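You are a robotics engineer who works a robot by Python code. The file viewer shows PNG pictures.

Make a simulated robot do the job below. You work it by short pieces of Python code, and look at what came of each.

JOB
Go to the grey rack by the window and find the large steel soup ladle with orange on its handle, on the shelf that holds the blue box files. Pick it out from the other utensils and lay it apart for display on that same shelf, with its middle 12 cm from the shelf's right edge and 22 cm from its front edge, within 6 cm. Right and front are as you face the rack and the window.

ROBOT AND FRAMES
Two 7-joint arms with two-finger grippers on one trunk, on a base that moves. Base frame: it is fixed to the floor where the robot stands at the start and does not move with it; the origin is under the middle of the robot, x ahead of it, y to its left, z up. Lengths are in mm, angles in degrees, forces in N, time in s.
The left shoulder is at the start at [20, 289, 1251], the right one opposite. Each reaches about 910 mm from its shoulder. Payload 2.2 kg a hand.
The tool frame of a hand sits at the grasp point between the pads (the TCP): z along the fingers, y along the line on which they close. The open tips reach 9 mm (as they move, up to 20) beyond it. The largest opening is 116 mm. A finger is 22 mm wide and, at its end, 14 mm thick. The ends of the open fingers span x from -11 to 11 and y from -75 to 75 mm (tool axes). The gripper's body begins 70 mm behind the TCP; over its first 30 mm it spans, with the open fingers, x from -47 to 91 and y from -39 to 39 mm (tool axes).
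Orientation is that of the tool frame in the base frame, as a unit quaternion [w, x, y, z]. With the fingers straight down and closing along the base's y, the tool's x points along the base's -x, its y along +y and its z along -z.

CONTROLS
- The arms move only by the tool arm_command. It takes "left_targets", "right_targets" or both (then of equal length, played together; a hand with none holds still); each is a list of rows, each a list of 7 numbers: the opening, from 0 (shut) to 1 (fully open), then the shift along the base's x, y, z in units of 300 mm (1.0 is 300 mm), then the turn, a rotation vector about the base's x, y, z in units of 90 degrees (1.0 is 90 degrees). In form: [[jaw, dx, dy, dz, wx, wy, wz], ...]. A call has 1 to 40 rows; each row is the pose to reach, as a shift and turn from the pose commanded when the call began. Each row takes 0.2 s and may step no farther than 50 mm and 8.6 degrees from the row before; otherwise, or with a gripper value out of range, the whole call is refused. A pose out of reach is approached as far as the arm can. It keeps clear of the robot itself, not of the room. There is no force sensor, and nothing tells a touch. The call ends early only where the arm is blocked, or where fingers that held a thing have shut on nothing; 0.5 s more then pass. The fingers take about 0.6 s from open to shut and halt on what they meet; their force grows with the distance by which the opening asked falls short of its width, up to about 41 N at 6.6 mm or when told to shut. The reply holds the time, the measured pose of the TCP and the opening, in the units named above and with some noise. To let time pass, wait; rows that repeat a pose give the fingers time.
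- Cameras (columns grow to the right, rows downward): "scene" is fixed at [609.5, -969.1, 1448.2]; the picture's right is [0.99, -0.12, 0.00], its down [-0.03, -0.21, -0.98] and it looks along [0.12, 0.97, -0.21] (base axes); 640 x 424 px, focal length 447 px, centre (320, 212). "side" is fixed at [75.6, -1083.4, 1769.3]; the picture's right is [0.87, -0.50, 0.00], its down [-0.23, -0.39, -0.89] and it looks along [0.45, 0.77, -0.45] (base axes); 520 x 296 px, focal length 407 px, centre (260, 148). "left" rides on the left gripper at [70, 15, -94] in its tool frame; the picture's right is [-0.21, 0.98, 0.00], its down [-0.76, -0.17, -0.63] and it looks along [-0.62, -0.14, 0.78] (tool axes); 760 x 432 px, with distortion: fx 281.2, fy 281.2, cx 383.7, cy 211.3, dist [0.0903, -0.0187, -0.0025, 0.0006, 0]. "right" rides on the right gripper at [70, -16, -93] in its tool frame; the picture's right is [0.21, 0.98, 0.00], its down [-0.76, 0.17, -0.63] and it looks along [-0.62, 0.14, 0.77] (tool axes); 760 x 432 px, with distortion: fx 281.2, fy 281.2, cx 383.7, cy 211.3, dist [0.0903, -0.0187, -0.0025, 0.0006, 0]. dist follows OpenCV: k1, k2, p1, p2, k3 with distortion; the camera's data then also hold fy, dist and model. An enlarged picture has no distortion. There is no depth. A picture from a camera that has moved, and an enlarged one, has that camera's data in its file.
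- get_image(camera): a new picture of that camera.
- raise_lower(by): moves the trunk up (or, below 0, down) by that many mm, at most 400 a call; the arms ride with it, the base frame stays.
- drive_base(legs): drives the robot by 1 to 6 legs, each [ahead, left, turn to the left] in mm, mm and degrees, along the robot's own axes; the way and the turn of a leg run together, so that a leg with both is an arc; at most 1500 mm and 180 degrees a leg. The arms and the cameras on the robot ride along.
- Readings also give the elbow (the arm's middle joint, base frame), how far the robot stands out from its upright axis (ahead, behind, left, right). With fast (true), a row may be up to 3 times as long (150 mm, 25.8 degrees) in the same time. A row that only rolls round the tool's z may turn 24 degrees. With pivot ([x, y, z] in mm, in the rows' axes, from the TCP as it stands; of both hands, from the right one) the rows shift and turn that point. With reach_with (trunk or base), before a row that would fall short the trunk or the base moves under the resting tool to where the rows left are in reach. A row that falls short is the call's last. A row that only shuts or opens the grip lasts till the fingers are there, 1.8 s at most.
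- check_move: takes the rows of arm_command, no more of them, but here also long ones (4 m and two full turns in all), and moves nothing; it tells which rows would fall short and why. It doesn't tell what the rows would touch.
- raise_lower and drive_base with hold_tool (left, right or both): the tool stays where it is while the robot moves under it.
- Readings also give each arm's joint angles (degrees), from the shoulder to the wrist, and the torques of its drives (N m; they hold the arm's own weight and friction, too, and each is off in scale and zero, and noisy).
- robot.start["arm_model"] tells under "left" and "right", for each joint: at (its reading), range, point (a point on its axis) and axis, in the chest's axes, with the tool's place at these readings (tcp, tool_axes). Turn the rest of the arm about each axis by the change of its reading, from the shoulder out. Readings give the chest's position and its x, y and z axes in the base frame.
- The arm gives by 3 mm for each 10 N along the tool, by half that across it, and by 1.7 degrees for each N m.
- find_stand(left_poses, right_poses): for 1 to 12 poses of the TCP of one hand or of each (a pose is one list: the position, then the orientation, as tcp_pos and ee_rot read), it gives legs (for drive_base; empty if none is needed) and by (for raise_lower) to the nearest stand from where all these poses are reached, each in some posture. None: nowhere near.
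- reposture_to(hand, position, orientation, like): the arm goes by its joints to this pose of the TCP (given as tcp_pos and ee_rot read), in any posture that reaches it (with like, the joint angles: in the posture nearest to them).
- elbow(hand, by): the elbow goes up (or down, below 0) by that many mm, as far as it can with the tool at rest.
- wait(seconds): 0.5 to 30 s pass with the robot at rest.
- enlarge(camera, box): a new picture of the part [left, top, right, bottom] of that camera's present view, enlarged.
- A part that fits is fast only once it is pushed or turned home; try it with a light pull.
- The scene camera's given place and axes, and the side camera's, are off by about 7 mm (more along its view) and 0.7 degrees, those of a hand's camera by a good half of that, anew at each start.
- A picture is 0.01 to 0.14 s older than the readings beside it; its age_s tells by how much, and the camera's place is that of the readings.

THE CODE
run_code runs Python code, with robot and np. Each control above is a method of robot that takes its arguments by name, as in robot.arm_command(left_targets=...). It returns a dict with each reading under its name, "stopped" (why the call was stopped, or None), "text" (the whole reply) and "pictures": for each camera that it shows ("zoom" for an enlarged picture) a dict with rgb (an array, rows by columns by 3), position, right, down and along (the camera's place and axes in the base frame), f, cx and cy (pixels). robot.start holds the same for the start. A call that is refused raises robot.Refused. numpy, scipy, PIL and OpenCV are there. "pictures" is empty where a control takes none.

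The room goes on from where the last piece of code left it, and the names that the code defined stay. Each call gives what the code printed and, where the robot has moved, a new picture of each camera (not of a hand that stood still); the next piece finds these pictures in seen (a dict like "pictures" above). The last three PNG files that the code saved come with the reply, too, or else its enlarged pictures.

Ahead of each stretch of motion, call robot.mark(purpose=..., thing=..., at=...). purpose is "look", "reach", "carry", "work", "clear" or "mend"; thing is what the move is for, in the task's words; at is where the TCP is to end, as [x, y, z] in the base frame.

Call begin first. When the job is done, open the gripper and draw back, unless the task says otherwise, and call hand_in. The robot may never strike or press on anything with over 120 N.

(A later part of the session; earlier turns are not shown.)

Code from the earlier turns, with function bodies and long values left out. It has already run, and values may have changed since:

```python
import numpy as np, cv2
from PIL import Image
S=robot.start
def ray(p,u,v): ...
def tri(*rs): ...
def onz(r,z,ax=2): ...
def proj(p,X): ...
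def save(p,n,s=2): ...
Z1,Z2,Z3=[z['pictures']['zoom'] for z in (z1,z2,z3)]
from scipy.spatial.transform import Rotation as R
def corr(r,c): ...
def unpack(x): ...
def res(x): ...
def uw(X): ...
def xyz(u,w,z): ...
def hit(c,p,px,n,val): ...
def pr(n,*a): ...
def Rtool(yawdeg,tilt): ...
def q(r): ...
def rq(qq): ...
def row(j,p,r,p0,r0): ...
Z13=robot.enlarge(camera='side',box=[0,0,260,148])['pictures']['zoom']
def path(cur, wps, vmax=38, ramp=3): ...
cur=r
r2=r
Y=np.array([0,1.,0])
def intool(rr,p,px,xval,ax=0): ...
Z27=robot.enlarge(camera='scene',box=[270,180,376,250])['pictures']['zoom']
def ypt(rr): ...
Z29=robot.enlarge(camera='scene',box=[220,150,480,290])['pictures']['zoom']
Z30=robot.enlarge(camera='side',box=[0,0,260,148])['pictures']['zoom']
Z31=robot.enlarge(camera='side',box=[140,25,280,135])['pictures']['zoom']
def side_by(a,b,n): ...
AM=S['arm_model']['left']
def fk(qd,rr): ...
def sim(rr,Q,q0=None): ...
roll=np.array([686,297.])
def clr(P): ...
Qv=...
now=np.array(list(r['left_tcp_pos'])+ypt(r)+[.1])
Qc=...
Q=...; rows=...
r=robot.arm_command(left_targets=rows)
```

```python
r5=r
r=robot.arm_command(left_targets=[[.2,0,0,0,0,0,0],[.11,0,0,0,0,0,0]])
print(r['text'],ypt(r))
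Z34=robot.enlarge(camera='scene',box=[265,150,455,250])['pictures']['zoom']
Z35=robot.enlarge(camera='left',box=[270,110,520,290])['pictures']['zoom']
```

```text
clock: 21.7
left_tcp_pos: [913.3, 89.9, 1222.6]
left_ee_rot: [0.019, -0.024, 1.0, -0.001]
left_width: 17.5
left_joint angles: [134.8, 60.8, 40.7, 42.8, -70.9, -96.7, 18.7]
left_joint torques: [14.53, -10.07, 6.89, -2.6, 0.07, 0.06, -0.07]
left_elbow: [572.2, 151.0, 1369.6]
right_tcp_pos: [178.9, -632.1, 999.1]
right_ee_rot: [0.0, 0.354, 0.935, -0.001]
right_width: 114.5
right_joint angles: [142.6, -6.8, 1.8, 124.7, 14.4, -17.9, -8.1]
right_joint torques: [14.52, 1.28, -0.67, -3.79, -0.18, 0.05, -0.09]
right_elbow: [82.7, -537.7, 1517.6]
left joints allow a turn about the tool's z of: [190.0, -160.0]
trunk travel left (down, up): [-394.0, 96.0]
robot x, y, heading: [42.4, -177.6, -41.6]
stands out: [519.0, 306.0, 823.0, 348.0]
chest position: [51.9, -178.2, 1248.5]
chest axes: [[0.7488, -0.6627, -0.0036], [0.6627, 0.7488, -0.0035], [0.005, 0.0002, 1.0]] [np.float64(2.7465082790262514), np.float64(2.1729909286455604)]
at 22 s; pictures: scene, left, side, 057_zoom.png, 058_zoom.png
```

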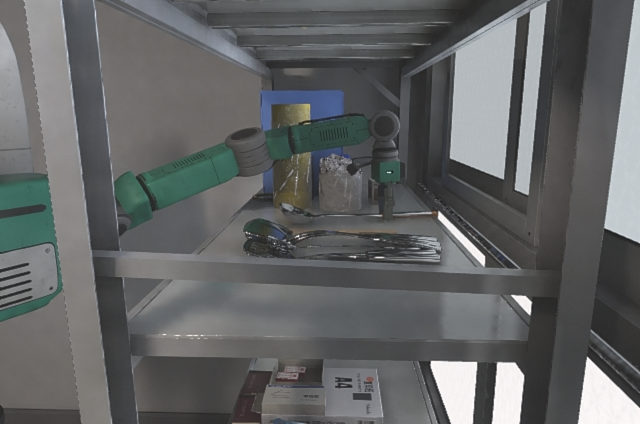

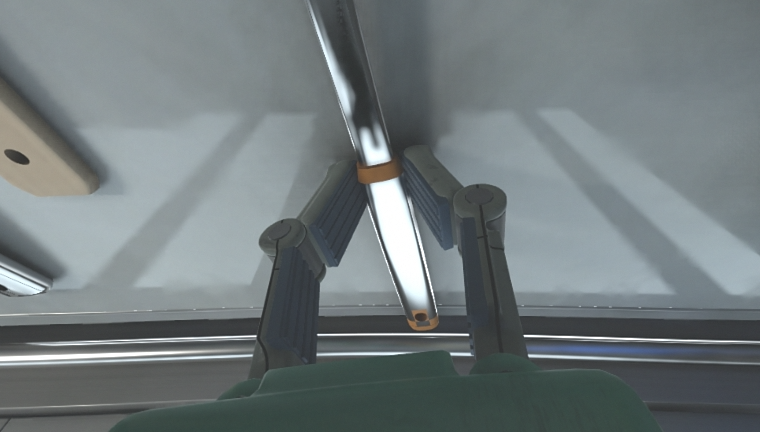

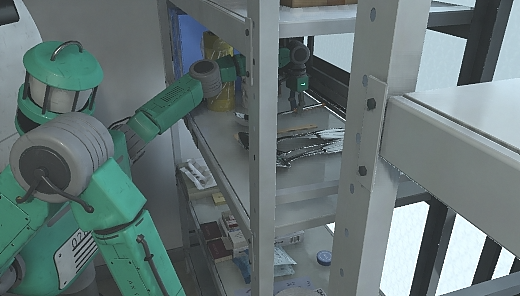

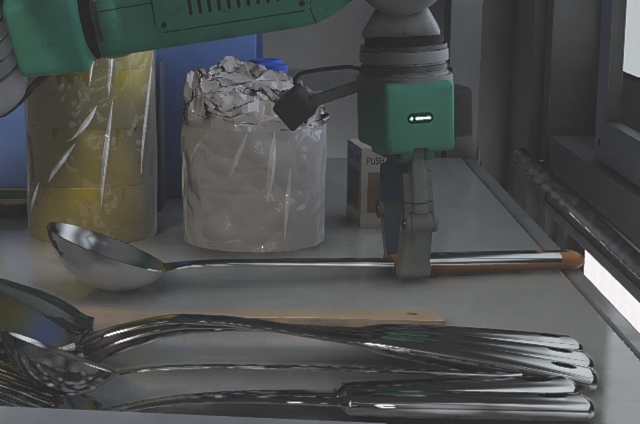

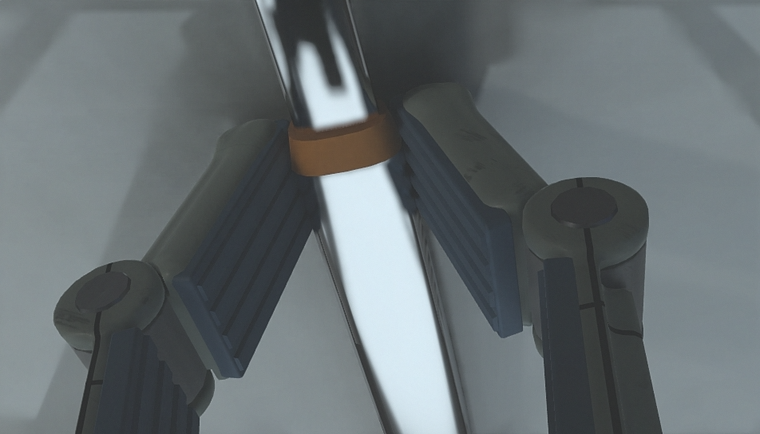

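```python
r6=r
robot.mark(purpose='carry',thing='large steel soup ladle with orange on its handle',at=[728,-381,1222])
rows,Q=path(r,[list(r['left_tcp_pos'])+ypt(r)+[.11],[906,88,1258]+ypt(r)+[.11]],vmax=14,ramp=2)
print(Q.round(1))
r=robot.arm_command(left_targets=rows)
print(r['text'],ypt(r))
Z36=robot.enlarge(camera='scene',box=[265,150,455,250])['pictures']['zoom']
Z37=robot.enlarge(camera='left',box=[270,110,520,290])['pictures']['zoom']
```

```text
[[ 912.5   89.7 1226.5    2.7    2.2    0.1]
 [ 910.9   89.3 1234.4    2.7    2.2    0.1]
 [ 908.4   88.6 1246.2    2.7    2.2    0.1]
 [ 906.8   88.2 1254.1    2.7    2.2    0.1]
 [ 906.    88.  1258.     2.7    2.2    0.1]]
clock: 23.2
left_tcp_pos: [905.6, 89.0, 1257.8]
left_ee_rot: [0.02, -0.026, 0.999, -0.001]
left_width: 16.5
left_joint angles: [137.8, 58.8, 40.0, 40.9, -70.7, -100.1, 18.2]
left_joint torques: [14.72, -11.28, 7.16, -2.55, 0.14, 0.06, -0.13]
left_elbow: [566.6, 146.3, 1387.3]
right_tcp_pos: [178.8, -632.1, 999.1]
right_ee_rot: [0.0, 0.354, 0.935, -0.001]
right_width: 114.5
right_joint angles: [142.6, -6.7, 1.8, 124.8, 14.3, -17.9, -8.1]
right_joint torques: [14.69, 1.23, -0.59, -3.57, -0.16, 0.13, -0.11]
right_elbow: [82.7, -537.7, 1517.6]
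left joints allow a turn about the tool's z of: [190.0, -160.0]
trunk travel left (down, up): [-394.0, 96.0]
robot x, y, heading: [42.4, -177.6, -41.6]
stands out: [514.0, 306.0, 818.0, 348.0]
chest position: [52.0, -178.1, 1248.5]
chest axes: [[0.7488, -0.6628, -0.0036], [0.6628, 0.7488, -0.0036], [0.0051, 0.0003, 1.0]] [np.float64(2.978208687767218), np.float64(2.289300352063586)]
at 23 s; pictures: scene, left, side, 061_zoom.png, 062_zoom.png
```

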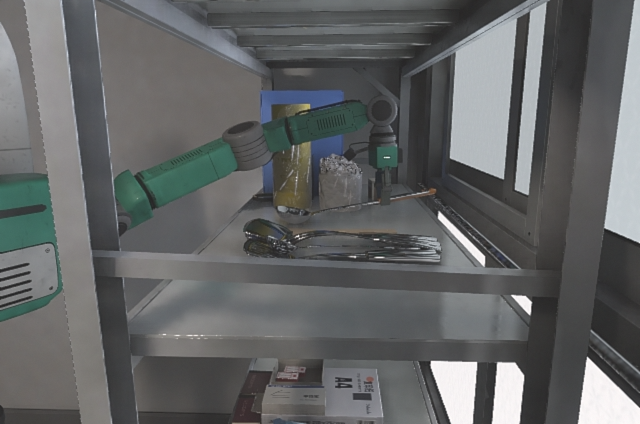

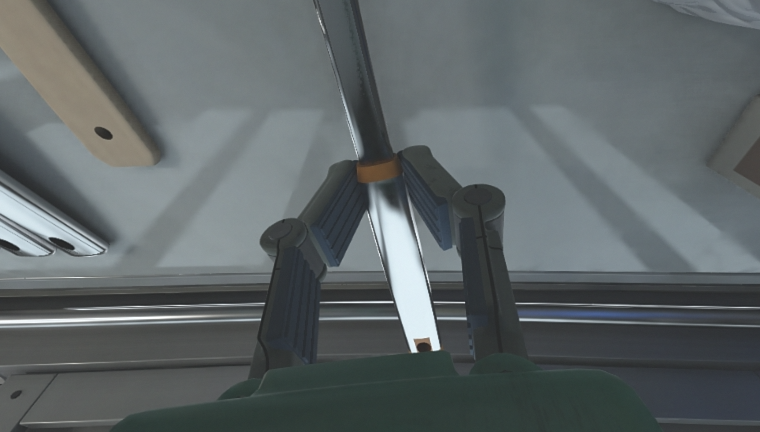

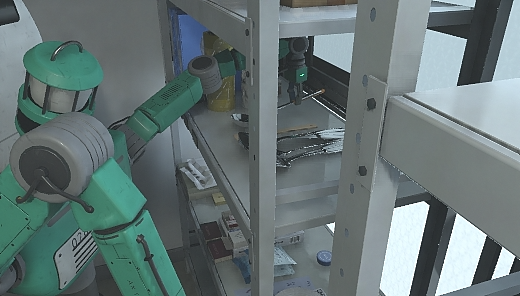

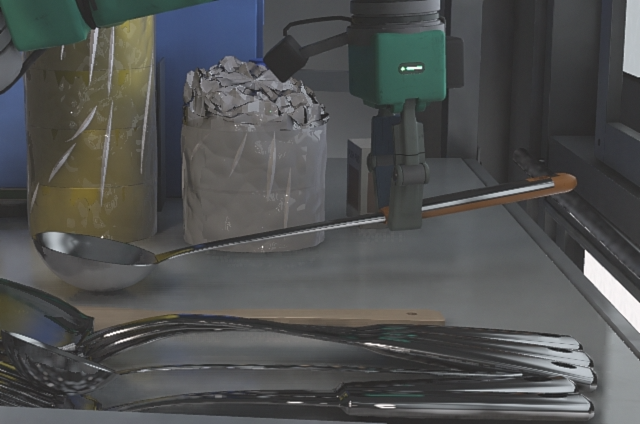

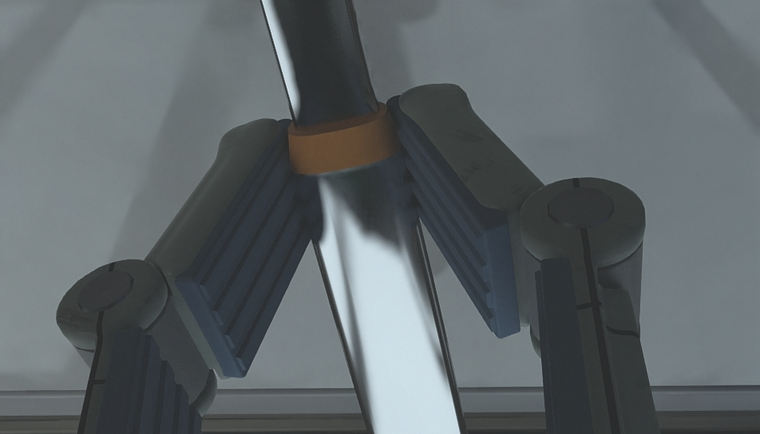

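```python
r7=r
robot.mark(purpose='carry',thing='large steel soup ladle with orange on its handle',at=[728,-381,1222])
rows,Q=path(r,[list(r['left_tcp_pos'])+ypt(r)+[0],[899,88,1278]+ypt(r)+[0]],vmax=11,ramp=2)
r=robot.arm_command(left_targets=[[0,0,0,0,0,0,0]]+rows)
print(r['text'],ypt(r))
Z38=robot.enlarge(camera='scene',box=[265,150,455,250])['pictures']['zoom']
Z39=robot.enlarge(camera='left',box=[270,110,520,290])['pictures']['zoom']
```

```text
clock: 24.6
left_tcp_pos: [899.0, 87.7, 1277.3]
left_ee_rot: [0.02, -0.024, 0.999, -0.002]
left_width: 15.9
left_joint angles: [139.9, 57.9, 39.5, 40.6, -70.7, -102.1, 18.2]
left_joint torques: [14.18, -11.44, 6.76, -3.02, 0.21, 0.02, -0.13]
left_elbow: [565.7, 147.2, 1395.0]
right_tcp_pos: [178.9, -632.2, 999.0]
right_ee_rot: [0.0, 0.354, 0.935, -0.001]
right_width: 114.5
right_joint angles: [142.6, -6.7, 1.8, 124.7, 14.4, -17.9, -8.1]
right_joint torques: [14.38, 1.11, -0.68, -3.88, -0.15, 0.09, -0.1]
right_elbow: [82.7, -537.7, 1517.6]
left joints allow a turn about the tool's z of: [190.0, -160.0]
trunk travel left (down, up): [-394.0, 96.0]
robot x, y, heading: [42.4, -177.6, -41.6]
stands out: [510.0, 306.0, 813.0, 348.0]
chest position: [52.0, -178.3, 1248.5]
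chest axes: [[0.7488, -0.6628, -0.0037], [0.6628, 0.7488, -0.0035], [0.0051, 0.0002, 1.0]] [np.float64(2.746747159835452), np.float64(2.287032268630615)]
at 25 s; pictures: scene, left, side, 065_zoom.png, 066_zoom.png
```

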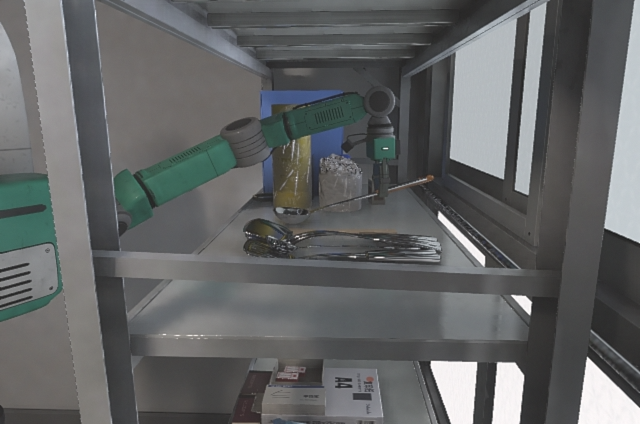

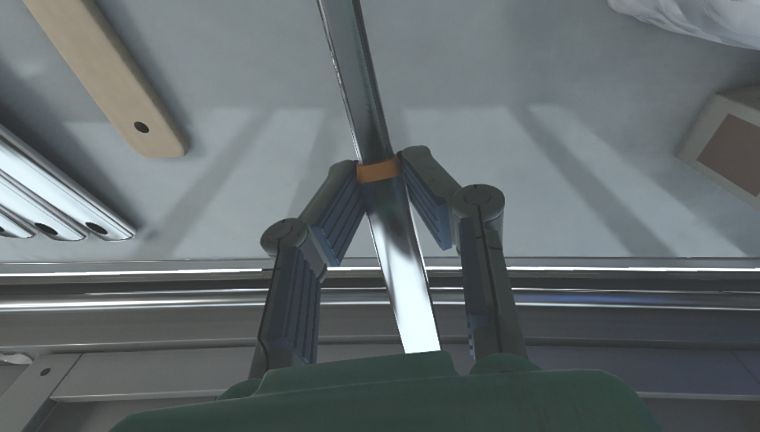

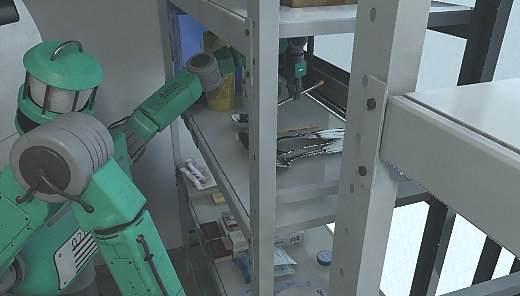

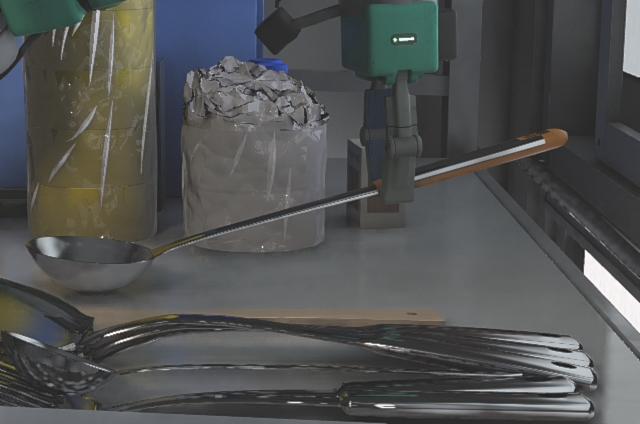

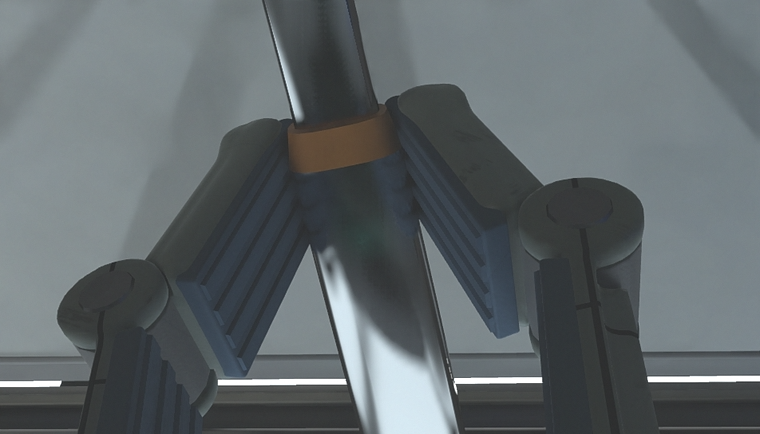

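```python
r8=r
def swivel(rr,qd,dz):
    qd=np.array(qd,float);p0,M0,P,A=fk(qd,rr);z0=P[3][2]
    for it in range(3000):
        p,M,P,A=fk(qd,rr)
        if P[3][2]>=z0+dz:break
        J=np.vstack([np.cross(A,p-P).T/300,A.T]);n=np.linalg.svd(J)[2][-1]
        if fk(qd+n*.1,rr)[2][3][2]<P[3][2]:n=-n
        e=np.r_[(p0-p)/300,R.from_matrix(M0@M.T).as_rotvec()]
        qd+=n*.3+np.degrees(np.linalg.pinv(J)@e)
    return qd
_,Qa=path(r,[list(r['left_tcp_pos'])+ypt(r)+[0],[912,80,1223,0,2,0]],vmax=18)
_,Qb=path(r,[Qa[-1],[860,80,1236,0,0,.3],[802,80,1226,0,-1,.3]],vmax=25)
_,Qc=path(r,[Qb[-1],[802,70,1265,0,-1,0],[790,20,1300,-1,-1,0],[700,-200,1300,-5,-1,0],[625,-350,1290,-9,-1,0],[615,-362,1226,-9.5,-1,0]])
qa=sim(r,Qa)[-1][0]
for dz in (0,25,45):
    o=sim(r,np.vstack([Qb,Qc]),swivel(r,qa,dz))
    print(dz,'min clr',min(clr(P)[0] for _,P in o),'elbow zmax',max(P[3][2] for _,P in o).round(),'j6',min(a[5] for a,_ in o).round(),'j1',max(a[0] for a,_ in o).round(),o[len(Qb)-1][0].round(),o[len(Qb)-1][1][3].round())
for px in [(340,209),(420,205),(500,204),(600,204)]:pr('shank far top','scene',Z27,px,Y,84+(px[0]-340)*.02+6)
for px in [(340,222),(420,219),(500,219),(600,219)]:pr('shank near bot','scene',Z27,px,Y,84+(px[0]-340)*.02-6)
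```

```text
0 min clr 64.2 elbow zmax 1505.0 j6 -105.0 j1 154.0 [ 153.   79.   37.   80.  -81. -102.   38.] [ 526.  257. 1366.]
25 min clr 75.9 elbow zmax 1548.0 j6 -93.0 j1 169.0 [169.  67.   6.  80. -66. -89.  34.] [ 511.  245. 1434.]
45 min clr 103.7 elbow zmax 1582.0 j6 -82.0 j1 167.0 [167.  52. -12.  80. -47. -75.  25.] [ 498.  200. 1504.]
shank far top [ 760.    90.  1216.9] [ 734.6  214.8 1216.9]
shank far top [ 793.1   91.6 1217.2] [ 766.9  221.9 1217.2]
shank far top [ 826.6   93.2 1216.3] [ 799.7  229.  1216.3]
shank far top [ 868.9   95.2 1214.5] [ 841.   238.  1214.5]
shank near bot [ 758.4   78.  1214.3] [ 734.9  202.7 1214.3]
shank near bot [ 791.1   79.6 1214.1] [ 767.   209.7 1214.1]
shank near bot [ 824.3   81.2 1212.7] [ 799.4  216.8 1212.7]
shank near bot [ 866.1   83.2 1211. ] [ 840.3  225.7 1211. ]
at 25 s; pictures: none, as the robot has not moved
```

```python
robot.mark(purpose='mend',thing='large steel soup ladle with orange on its handle',at=[795,83,1226])
p0=np.array(r['left_tcp_pos']);r0=Rtool(*ypt(r))
rows,Q=path(r,[list(p0)+ypt(r)+[0],[907,88,1223,2.7,2,0]],vmax=20,ramp=2)
rows+= [[.34]+rows[-1][1:],row(.34,[902,87.8,1229],Rtool(2.7,1),p0,r0),row(.34,[890,87.2,1234],Rtool(2.7,-1),p0,r0)]
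r=robot.arm_command(left_targets=rows)
print(r['text'],ypt(r))
Z40=robot.enlarge(camera='scene',box=[265,150,455,250])['pictures']['zoom']
```

```text
clock: 27.2
left_tcp_pos: [889.3, 87.1, 1234.2]
left_ee_rot: [-0.009, -0.025, 1.0, -0.001]
left_width: 38.2
left_joint angles: [139.5, 61.3, 37.3, 46.7, -69.2, -100.4, 21.0]
left_joint torques: [13.71, -11.15, 7.61, -3.02, 0.2, -0.01, -0.16]
left_elbow: [567.5, 162.6, 1379.9]
right_tcp_pos: [179.0, -632.2, 999.0]
right_ee_rot: [0.0, 0.354, 0.935, -0.001]
right_width: 114.5
right_joint angles: [142.5, -6.8, 1.8, 124.7, 14.4, -17.9, -8.1]
right_joint torques: [14.41, 1.19, -0.55, -4.06, -0.16, 0.09, -0.1]
right_elbow: [82.7, -537.7, 1517.6]
left joints allow a turn about the tool's z of: [190.0, -150.0]
trunk travel left (down, up): [-394.0, 96.0]
robot x, y, heading: [42.4, -177.6, -41.6]
stands out: [511.0, 306.0, 812.0, 348.0]
chest position: [52.0, -178.2, 1248.5]
chest axes: [[0.7488, -0.6628, -0.0037], [0.6628, 0.7488, -0.0035], [0.0051, 0.0002, 1.0]] [np.float64(2.864992799098947), np.float64(-1.0335166908195126)]
at 27 s; pictures: scene, left, side, 069_zoom.png
```

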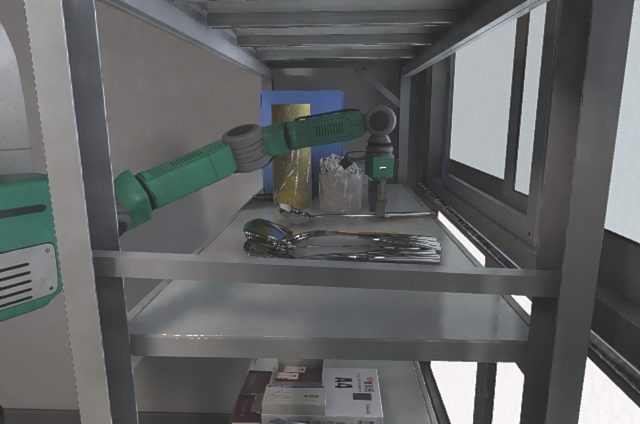

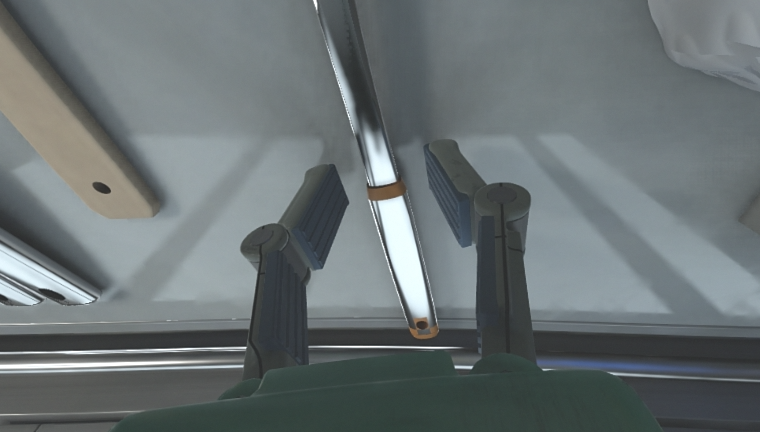

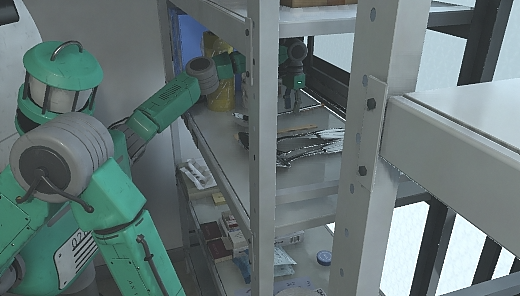

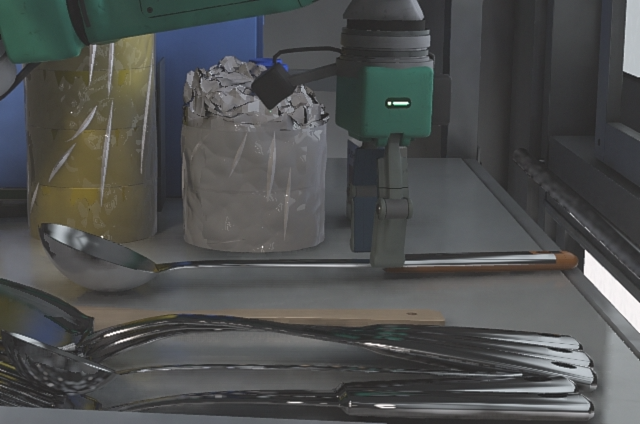

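```python
robot.mark(purpose='mend',thing='large steel soup ladle with orange on its handle',at=[791,82,1234])
r=robot.drive_base(legs=[[-70,-69,0]])
print(r['text'],ypt(r))
Z41=robot.enlarge(camera='scene',box=[290,160,396,230])['pictures']['zoom']
Z42=robot.enlarge(camera='left',box=[270,110,520,290])['pictures']['zoom']
```

```text
clock: 29.0
left_tcp_pos: [790.1, 79.0, 1236.7]
left_ee_rot: [-0.009, -0.024, 1.0, -0.001]
left_width: 38.2
left_joint angles: [139.7, 61.3, 37.3, 47.0, -69.3, -100.5, 21.3]
left_joint torques: [13.54, -10.51, 6.98, -3.05, 0.17, 0.06, -0.16]
left_elbow: [469.1, 155.0, 1379.7]
right_tcp_pos: [81.6, -638.7, 998.4]
right_ee_rot: [0.0, 0.354, 0.935, 0.001]
right_width: 114.5
right_joint angles: [142.5, -6.5, 1.7, 124.7, 14.3, -17.9, -8.3]
right_joint torques: [14.91, 0.61, -0.24, -3.71, -0.07, -0.04, -0.01]
right_elbow: [-17.8, -544.2, 1518.1]
trunk travel left (down, up): [-394.0, 96.0]
robot x, y, heading: [-50.5, -180.7, -41.1]
stands out: [511.0, 312.0, 809.0, 349.0]
chest position: [-46.9, -184.9, 1249.0]
chest axes: [[0.7488, -0.6628, -0.0039], [0.6628, 0.7488, -0.0023], [0.0045, -0.0009, 1.0]] [np.float64(2.7504792768333575), np.float64(-1.0334528283769204)]
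at 29 s; pictures: scene, right, left, side, 072_zoom.png, 073_zoom.png
```

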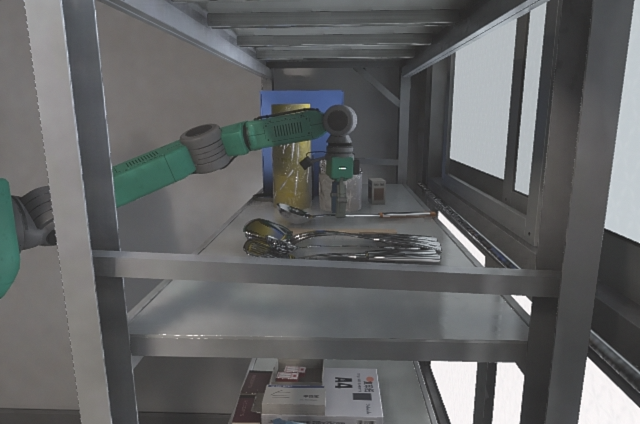

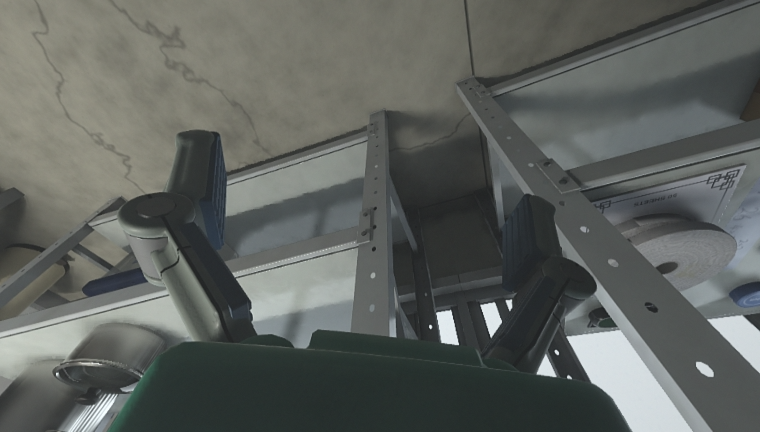

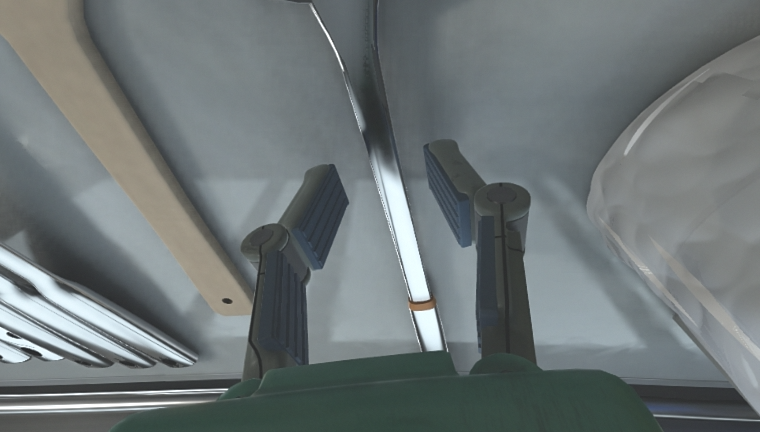

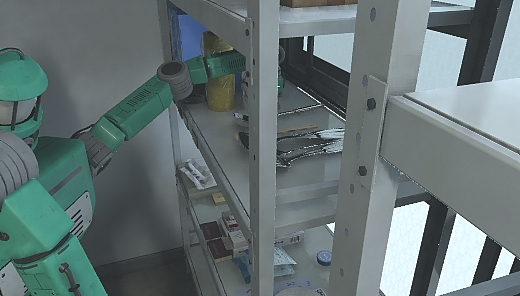

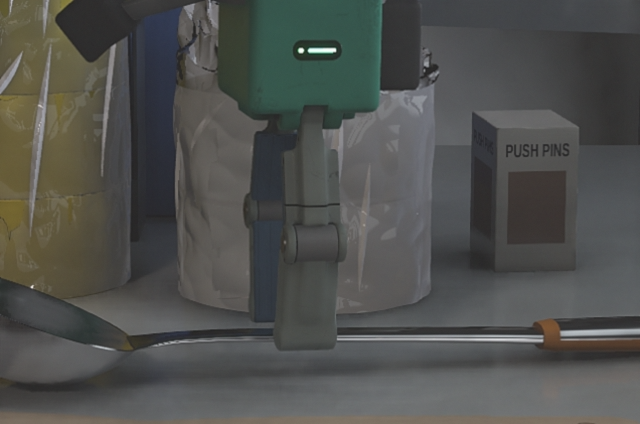

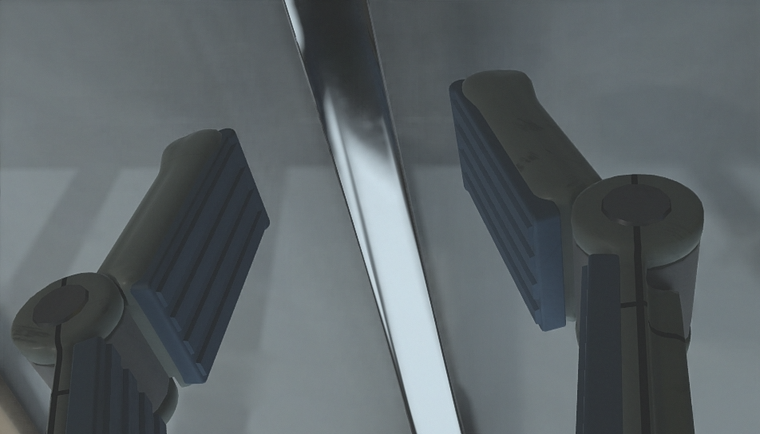

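```python
r9=r;L5=seen['left']
for px in [(283,0),(368,0),(318,110),(390,105),(350,225),(414,225),(386,345),(441,345),(410,430),(462,430)]:print(px,intool(r9,Z42,px,21.5,2))
for n,px,xv in [('R pad tip',(449,86),11),('L pad tip',(234,131),11),('L tip far',(270,222),-11),('R tip far',(463,186),-11)]:print(n,intool(r9,Z42,px,xv))
for px in [(250,329),(370,327)]:pr('far top','scene',Z41,px,Y,87)
for px in [(250,342),(370,341)]:pr('near bot','scene',Z41,px,Y,75)
pr('near tip','scene',Z41,(305,350),Y,79-19-12);pr('far tip','scene',Z41,(265,322),Y,79+19)
```

```text
(283, 0) [31.8 -5.3 21.5]
(368, 0) [28.7  8.4 21.5]
(318, 110) [10.8 -4.7 21.5]
(390, 105) [ 8.9  8.5 21.5]
(350, 225) [-16.7  -4.8  21.5]
(414, 225) [-19.6   8.3  21.5]
(386, 345) [-54.7  -4.4  21.5]
(441, 345) [-57.6   8.7  21.5]
(410, 430) [-89.9  -4.3  21.5]
(462, 430) [-93.    9.7  21.5]
R pad tip [11.  19.5 20.2]
L pad tip [ 11.  -20.6  19.5]
L tip far [-11.  -20.4  19.7]
R tip far [-11.   19.4  20.1]
far top [ 772.2   87.  1217.5] [ 747.1  213.9 1217.5]
far top [ 821.5   87.  1216.8] [ 795.7  222.1 1216.8]
near bot [ 770.4   75.  1214.9] [ 747.3  201.7 1214.9]
near bot [ 819.3   75.  1213.7] [ 795.5  209.8 1213.7]
near tip [ 788.2   48.  1217.2] [ 769.3  178.1 1217.2]
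far tip [ 780.    98.  1217.8] [ 753.   226.  1217.8]
at 29 s; pictures: none, as the robot has not moved
```

```python
robot.mark(purpose='reach',thing='large steel soup ladle with orange on its handle',at=[790,81,1226])
r=robot.arm_command(left_targets=[[.28,0,1.2/300,-6/300,0,0,0],[.24,0,2.0/300,-11/300,0,0,0],[.07,0,2.0/300,-11/300,0,0,0]])
print(r['text'],ypt(r))
Z43=robot.enlarge(camera='scene',box=[290,160,396,230])['pictures']['zoom']
Z44=robot.enlarge(camera='left',box=[270,110,520,290])['pictures']['zoom']
```

```text
clock: 30.3
left_tcp_pos: [791.6, 82.8, 1224.1]
left_ee_rot: [-0.01, -0.025, 1.0, 0.0]
left_width: 8.7
left_joint angles: [139.4, 62.2, 36.8, 48.1, -69.4, -99.5, 21.4]
left_joint torques: [14.17, -10.62, 7.46, -2.87, 0.09, -0.03, -0.07]
left_elbow: [467.4, 164.9, 1375.7]
right_tcp_pos: [81.7, -638.1, 998.5]
right_ee_rot: [0.0, 0.354, 0.935, -0.001]
right_width: 114.5
right_joint angles: [142.6, -6.7, 1.8, 124.8, 14.3, -17.9, -8.2]
right_joint torques: [14.37, 1.77, -0.71, -3.73, -0.18, 0.1, -0.09]
right_elbow: [-17.0, -543.0, 1517.9]
left joints allow a turn about the tool's z of: [190.0, -150.0]
trunk travel left (down, up): [-394.0, 96.0]
robot x, y, heading: [-50.5, -180.7, -41.1]
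stands out: [510.0, 312.0, 813.0, 348.0]
chest position: [-45.0, -184.1, 1250.1]
chest axes: [[0.7487, -0.6629, -0.0036], [0.6629, 0.7487, -0.0035], [0.005, 0.0002, 1.0]] [np.float64(2.8639062757505855), np.float64(-1.1451619313610752)]
at 30 s; pictures: scene, left, side, 076_zoom.png, 077_zoom.png
```

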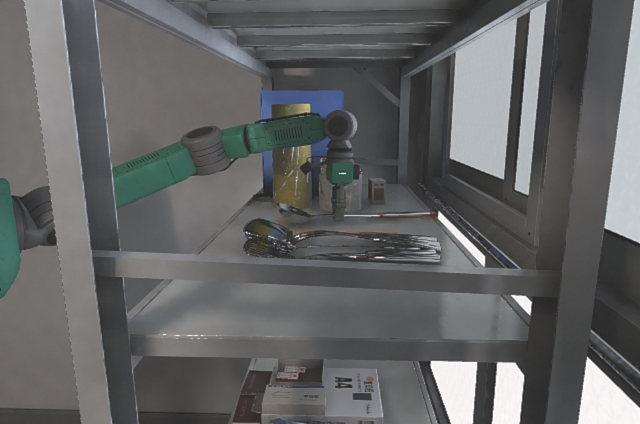

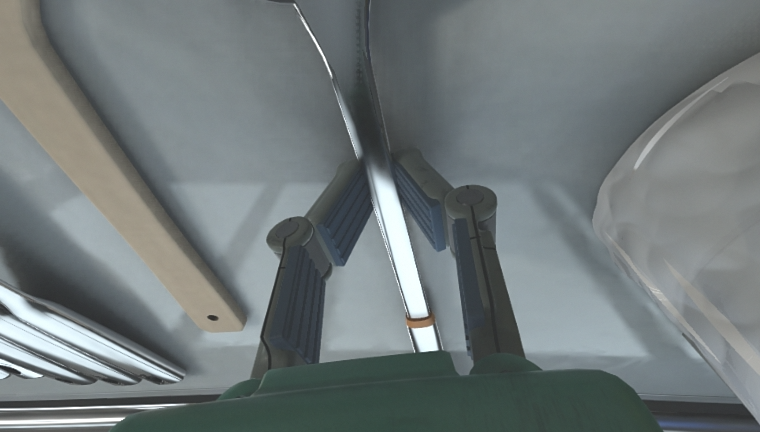

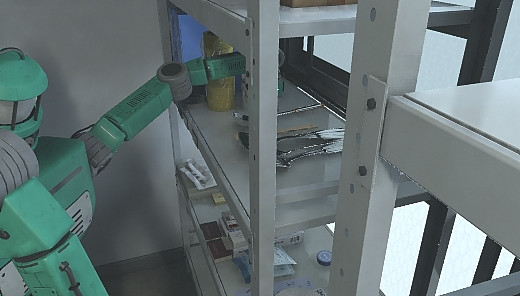

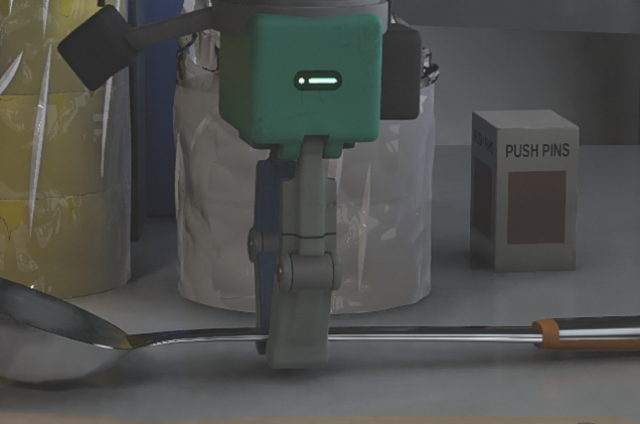

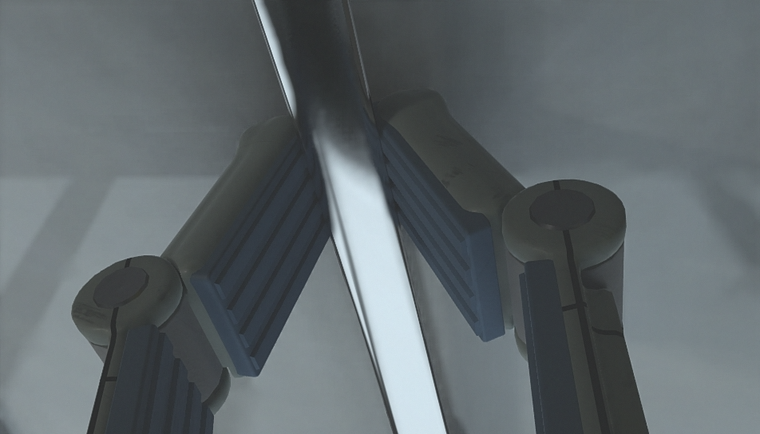

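```python
r10=r
robot.mark(purpose='carry',thing='large steel soup ladle with orange on its handle',at=[620,-363,1224])
rows,Q=path(r,[list(r['left_tcp_pos'])+ypt(r)+[.07],[790,81.5,1244]+ypt(r)+[.07]],vmax=11,ramp=2)
r=robot.arm_command(left_targets=rows)
print(r['text'],ypt(r))
Z45=robot.enlarge(camera='scene',box=[265,150,455,250])['pictures']['zoom']
Z46=robot.enlarge(camera='left',box=[270,110,520,290])['pictures']['zoom']
```

```text
clock: 31.4
left_tcp_pos: [791.4, 81.1, 1244.3]
left_ee_rot: [-0.009, -0.024, 1.0, -0.001]
left_width: 8.7
left_joint angles: [140.7, 60.7, 36.6, 46.4, -69.0, -101.2, 20.8]
left_joint torques: [14.35, -11.09, 7.0, -2.55, -0.03, 0.04, -0.05]
left_elbow: [464.5, 157.1, 1384.2]
right_tcp_pos: [81.7, -638.1, 998.6]
right_ee_rot: [0.0, 0.354, 0.935, -0.001]
right_width: 114.5
right_joint angles: [142.6, -6.7, 1.8, 124.8, 14.3, -17.9, -8.2]
right_joint torques: [14.48, 1.33, -0.43, -3.8, -0.17, 0.09, -0.11]
right_elbow: [-17.0, -543.0, 1517.9]
left joints allow a turn about the tool's z of: [190.0, -150.0]
trunk travel left (down, up): [-394.0, 96.0]
robot x, y, heading: [-50.5, -180.7, -41.1]
stands out: [508.0, 312.0, 811.0, 348.0]
chest position: [-44.9, -184.0, 1250.1]
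chest axes: [[0.7488, -0.6628, -0.0036], [0.6628, 0.7488, -0.0036], [0.0051, 0.0003, 1.0]] [np.float64(2.7504792768333575), np.float64(-1.0334528283769204)]
at 31 s; pictures: scene, left, side, 080_zoom.png, 081_zoom.png
```

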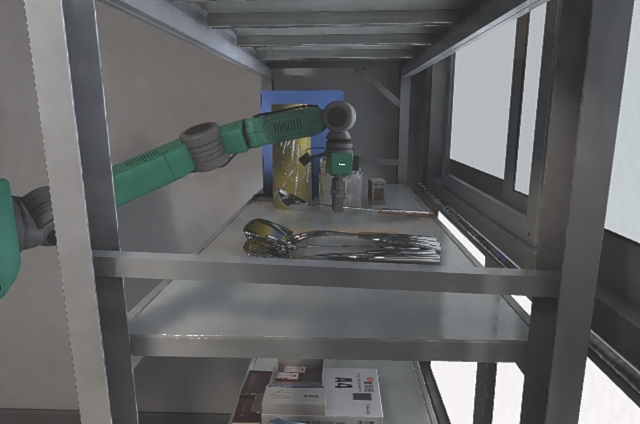

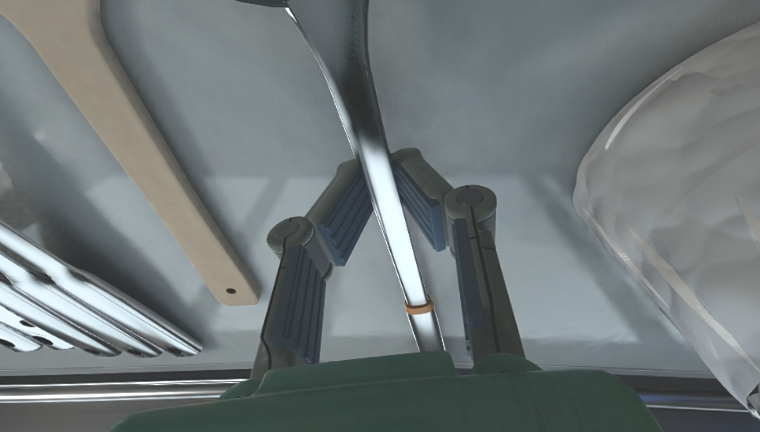

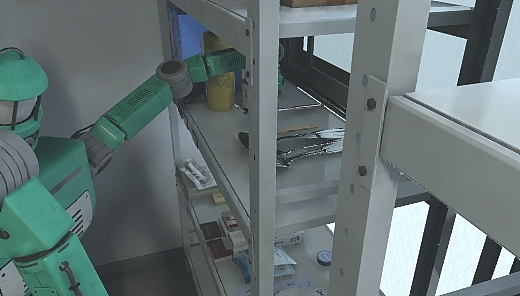

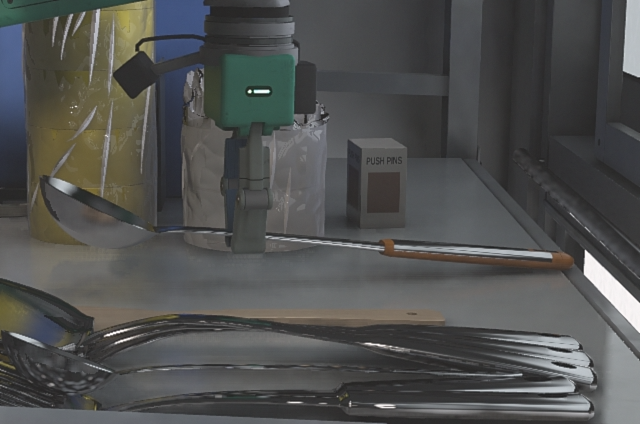

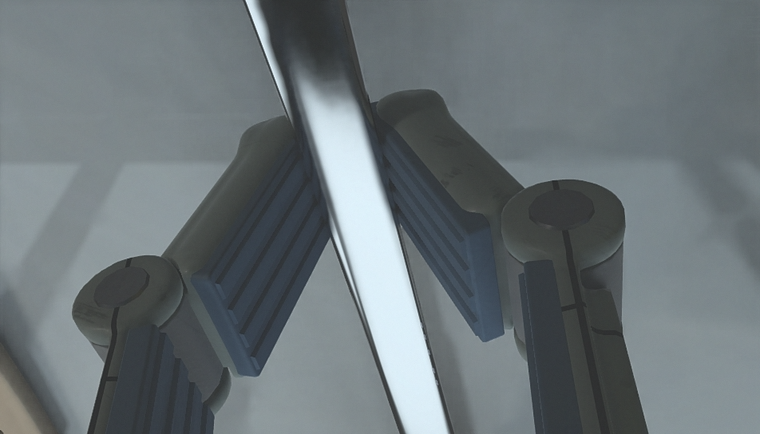

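```python
r11=r
robot.mark(purpose='mend',thing='large steel soup ladle with orange on its handle',at=[786,84,1224])
p0=np.array(r['left_tcp_pos']);r0=Rtool(*ypt(r))
rows,Q=path(r,[list(p0)+ypt(r)+[.07],[755,81.3,1233,2.75,-1,.07],[739,81.5,1224,2.75,-1,.07]],vmax=20,ramp=2)
Rn=Rtool(2.75,-2)
rows+=[[.26]+rows[-1][1:]]+[row(.26,[739+d,81.5+d*.048,z],Rn,p0,r0) for d,z in [(8,1225),(24,1225.5),(39,1225),(47,1223.5)]]
r=robot.arm_command(left_targets=rows)
print(r['text'],ypt(r))
Z47=robot.enlarge(camera='scene',box=[290,160,396,230])['pictures']['zoom']
Z48=robot.enlarge(camera='left',box=[270,110,520,290])['pictures']['zoom']
```

```text
clock: 34.2
left_tcp_pos: [785.0, 83.6, 1222.0]
left_ee_rot: [-0.019, -0.023, 1.0, 0.0]
left_width: 28.4
left_joint angles: [141.8, 62.7, 34.1, 50.4, -68.4, -99.5, 22.4]
left_joint torques: [14.32, -10.93, 7.19, -2.73, -0.04, 0.08, -0.08]
left_elbow: [463.3, 165.7, 1377.4]
right_tcp_pos: [81.8, -638.2, 998.4]
right_ee_rot: [0.0, 0.354, 0.935, -0.001]
right_width: 114.5
right_joint angles: [142.6, -6.7, 1.8, 124.8, 14.3, -17.9, -8.2]
right_joint torques: [15.0, 1.65, -0.59, -3.54, -0.2, 0.07, -0.12]
right_elbow: [-16.3, -542.4, 1517.6]
left joints allow a turn about the tool's z of: [190.0, -150.0]
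trunk travel left (down, up): [-394.0, 96.0]
robot x, y, heading: [-50.5, -180.6, -41.1]
stands out: [506.0, 312.0, 811.0, 348.0]
chest position: [-44.9, -184.2, 1250.1]
chest axes: [[0.7488, -0.6628, -0.0038], [0.6628, 0.7488, -0.0035], [0.0051, 0.0001, 1.0]] [np.float64(2.6341911544595007), np.float64(-2.175828191708343)]
at 34 s; pictures: scene, left, side, 084_zoom.png, 085_zoom.png
```

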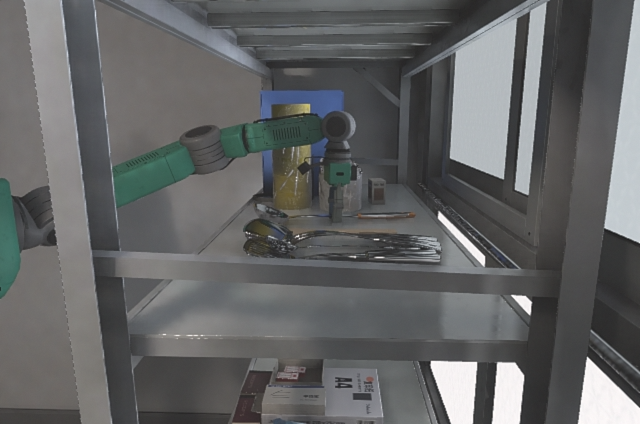

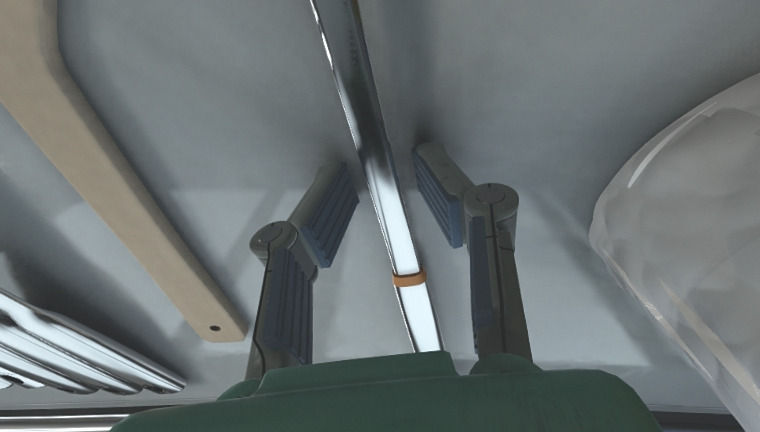

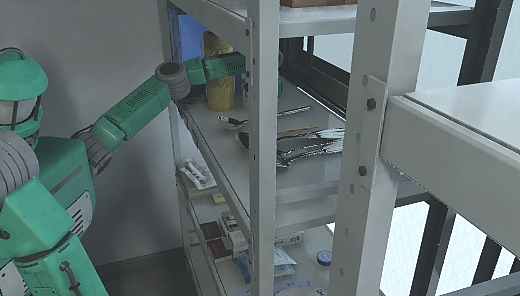

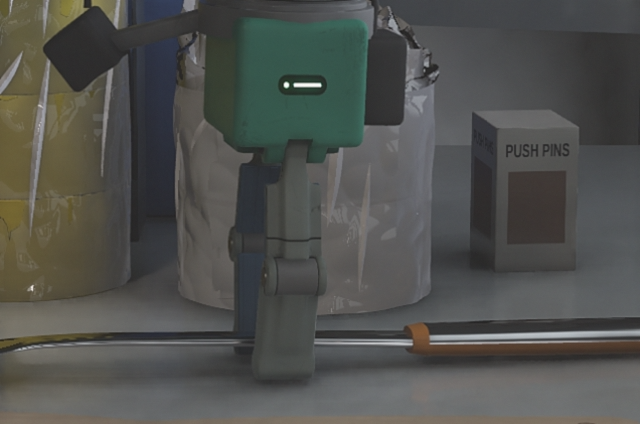

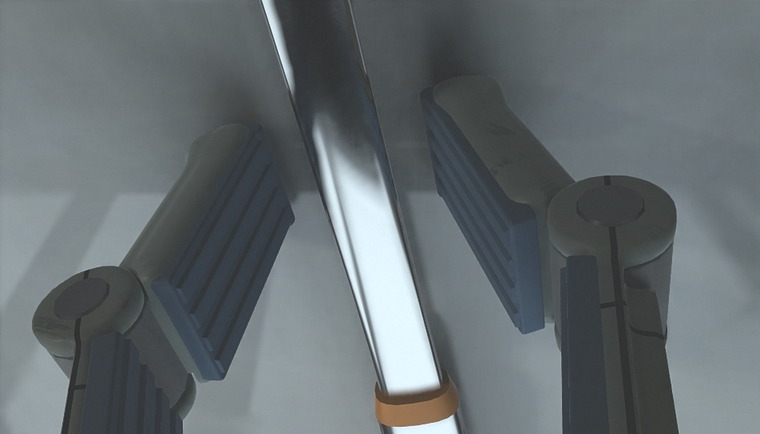

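```python
robot.mark(purpose='reach',thing='large steel soup ladle with orange on its handle',at=[785,84,1222])
r=robot.arm_command(left_targets=[[.045,0,0,0,0,0,0]])
print(r['left_width'],r['left_tcp_pos'],ypt(r))
Z49=robot.enlarge(camera='scene',box=[245,150,435,250])['pictures']['zoom']
Z50=robot.enlarge(camera='left',box=[270,110,520,290])['pictures']['zoom']
```

```text
8.9 [785.1, 84.1, 1221.4] [np.float64(2.6341911544595007), np.float64(-2.175828191708343)]
at 36 s; pictures: scene, left, side, 088_zoom.png, 089_zoom.png
```

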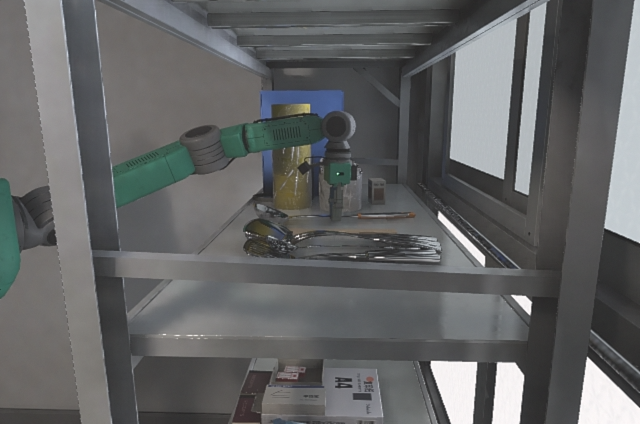

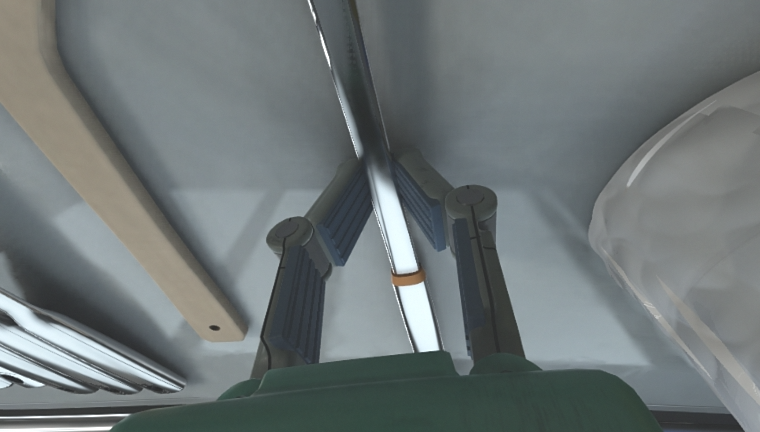

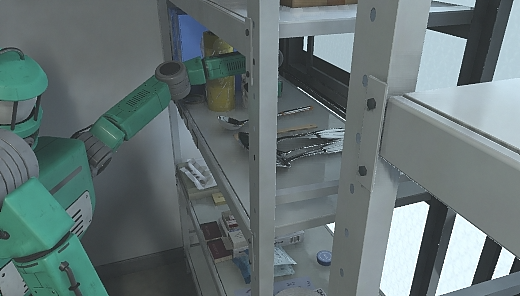

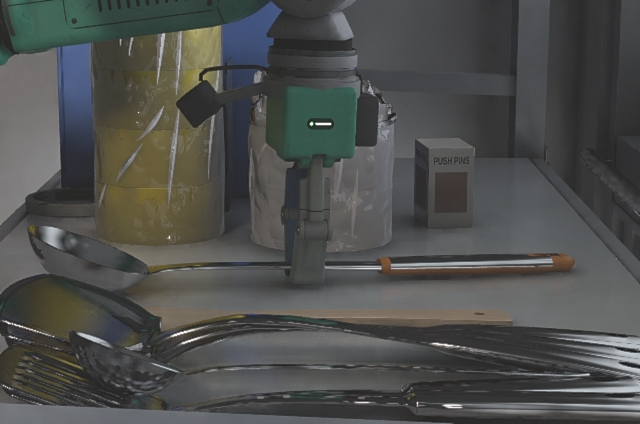

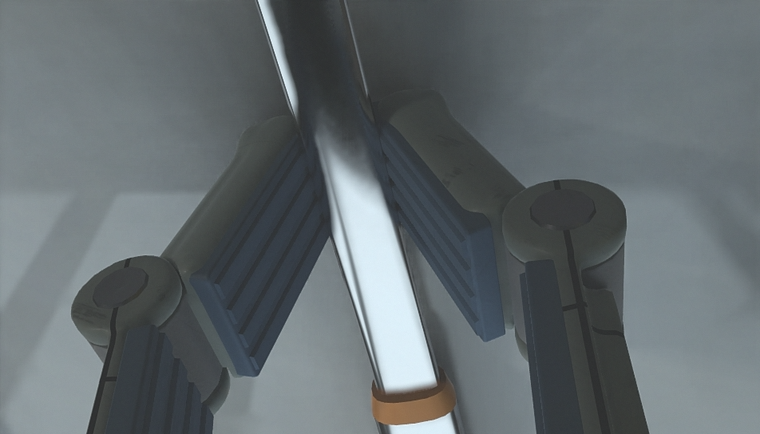

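```python
r12=r;J=.045
robot.mark(purpose='carry',thing='large steel soup ladle with orange on its handle',at=[660,-370,1222])
rows,Q=path(r,[list(r['left_tcp_pos'])+ypt(r)+[J],[784,80,1255]+ypt(r)+[J]],vmax=13,ramp=2)
r=robot.arm_command(left_targets=rows)
print(r['left_width'],r['left_tcp_pos'],ypt(r),r['stopped'])
Z51=robot.enlarge(camera='scene',box=[245,150,435,250])['pictures']['zoom']
Z52=robot.enlarge(camera='left',box=[270,110,520,290])['pictures']['zoom']
```

```text
8.9 [785.2, 79.3, 1256.2] [np.float64(2.7485711869603677), np.float64(-2.290208447601934)] None
at 37 s; pictures: scene, left, side, 092_zoom.png, 093_zoom.png
```

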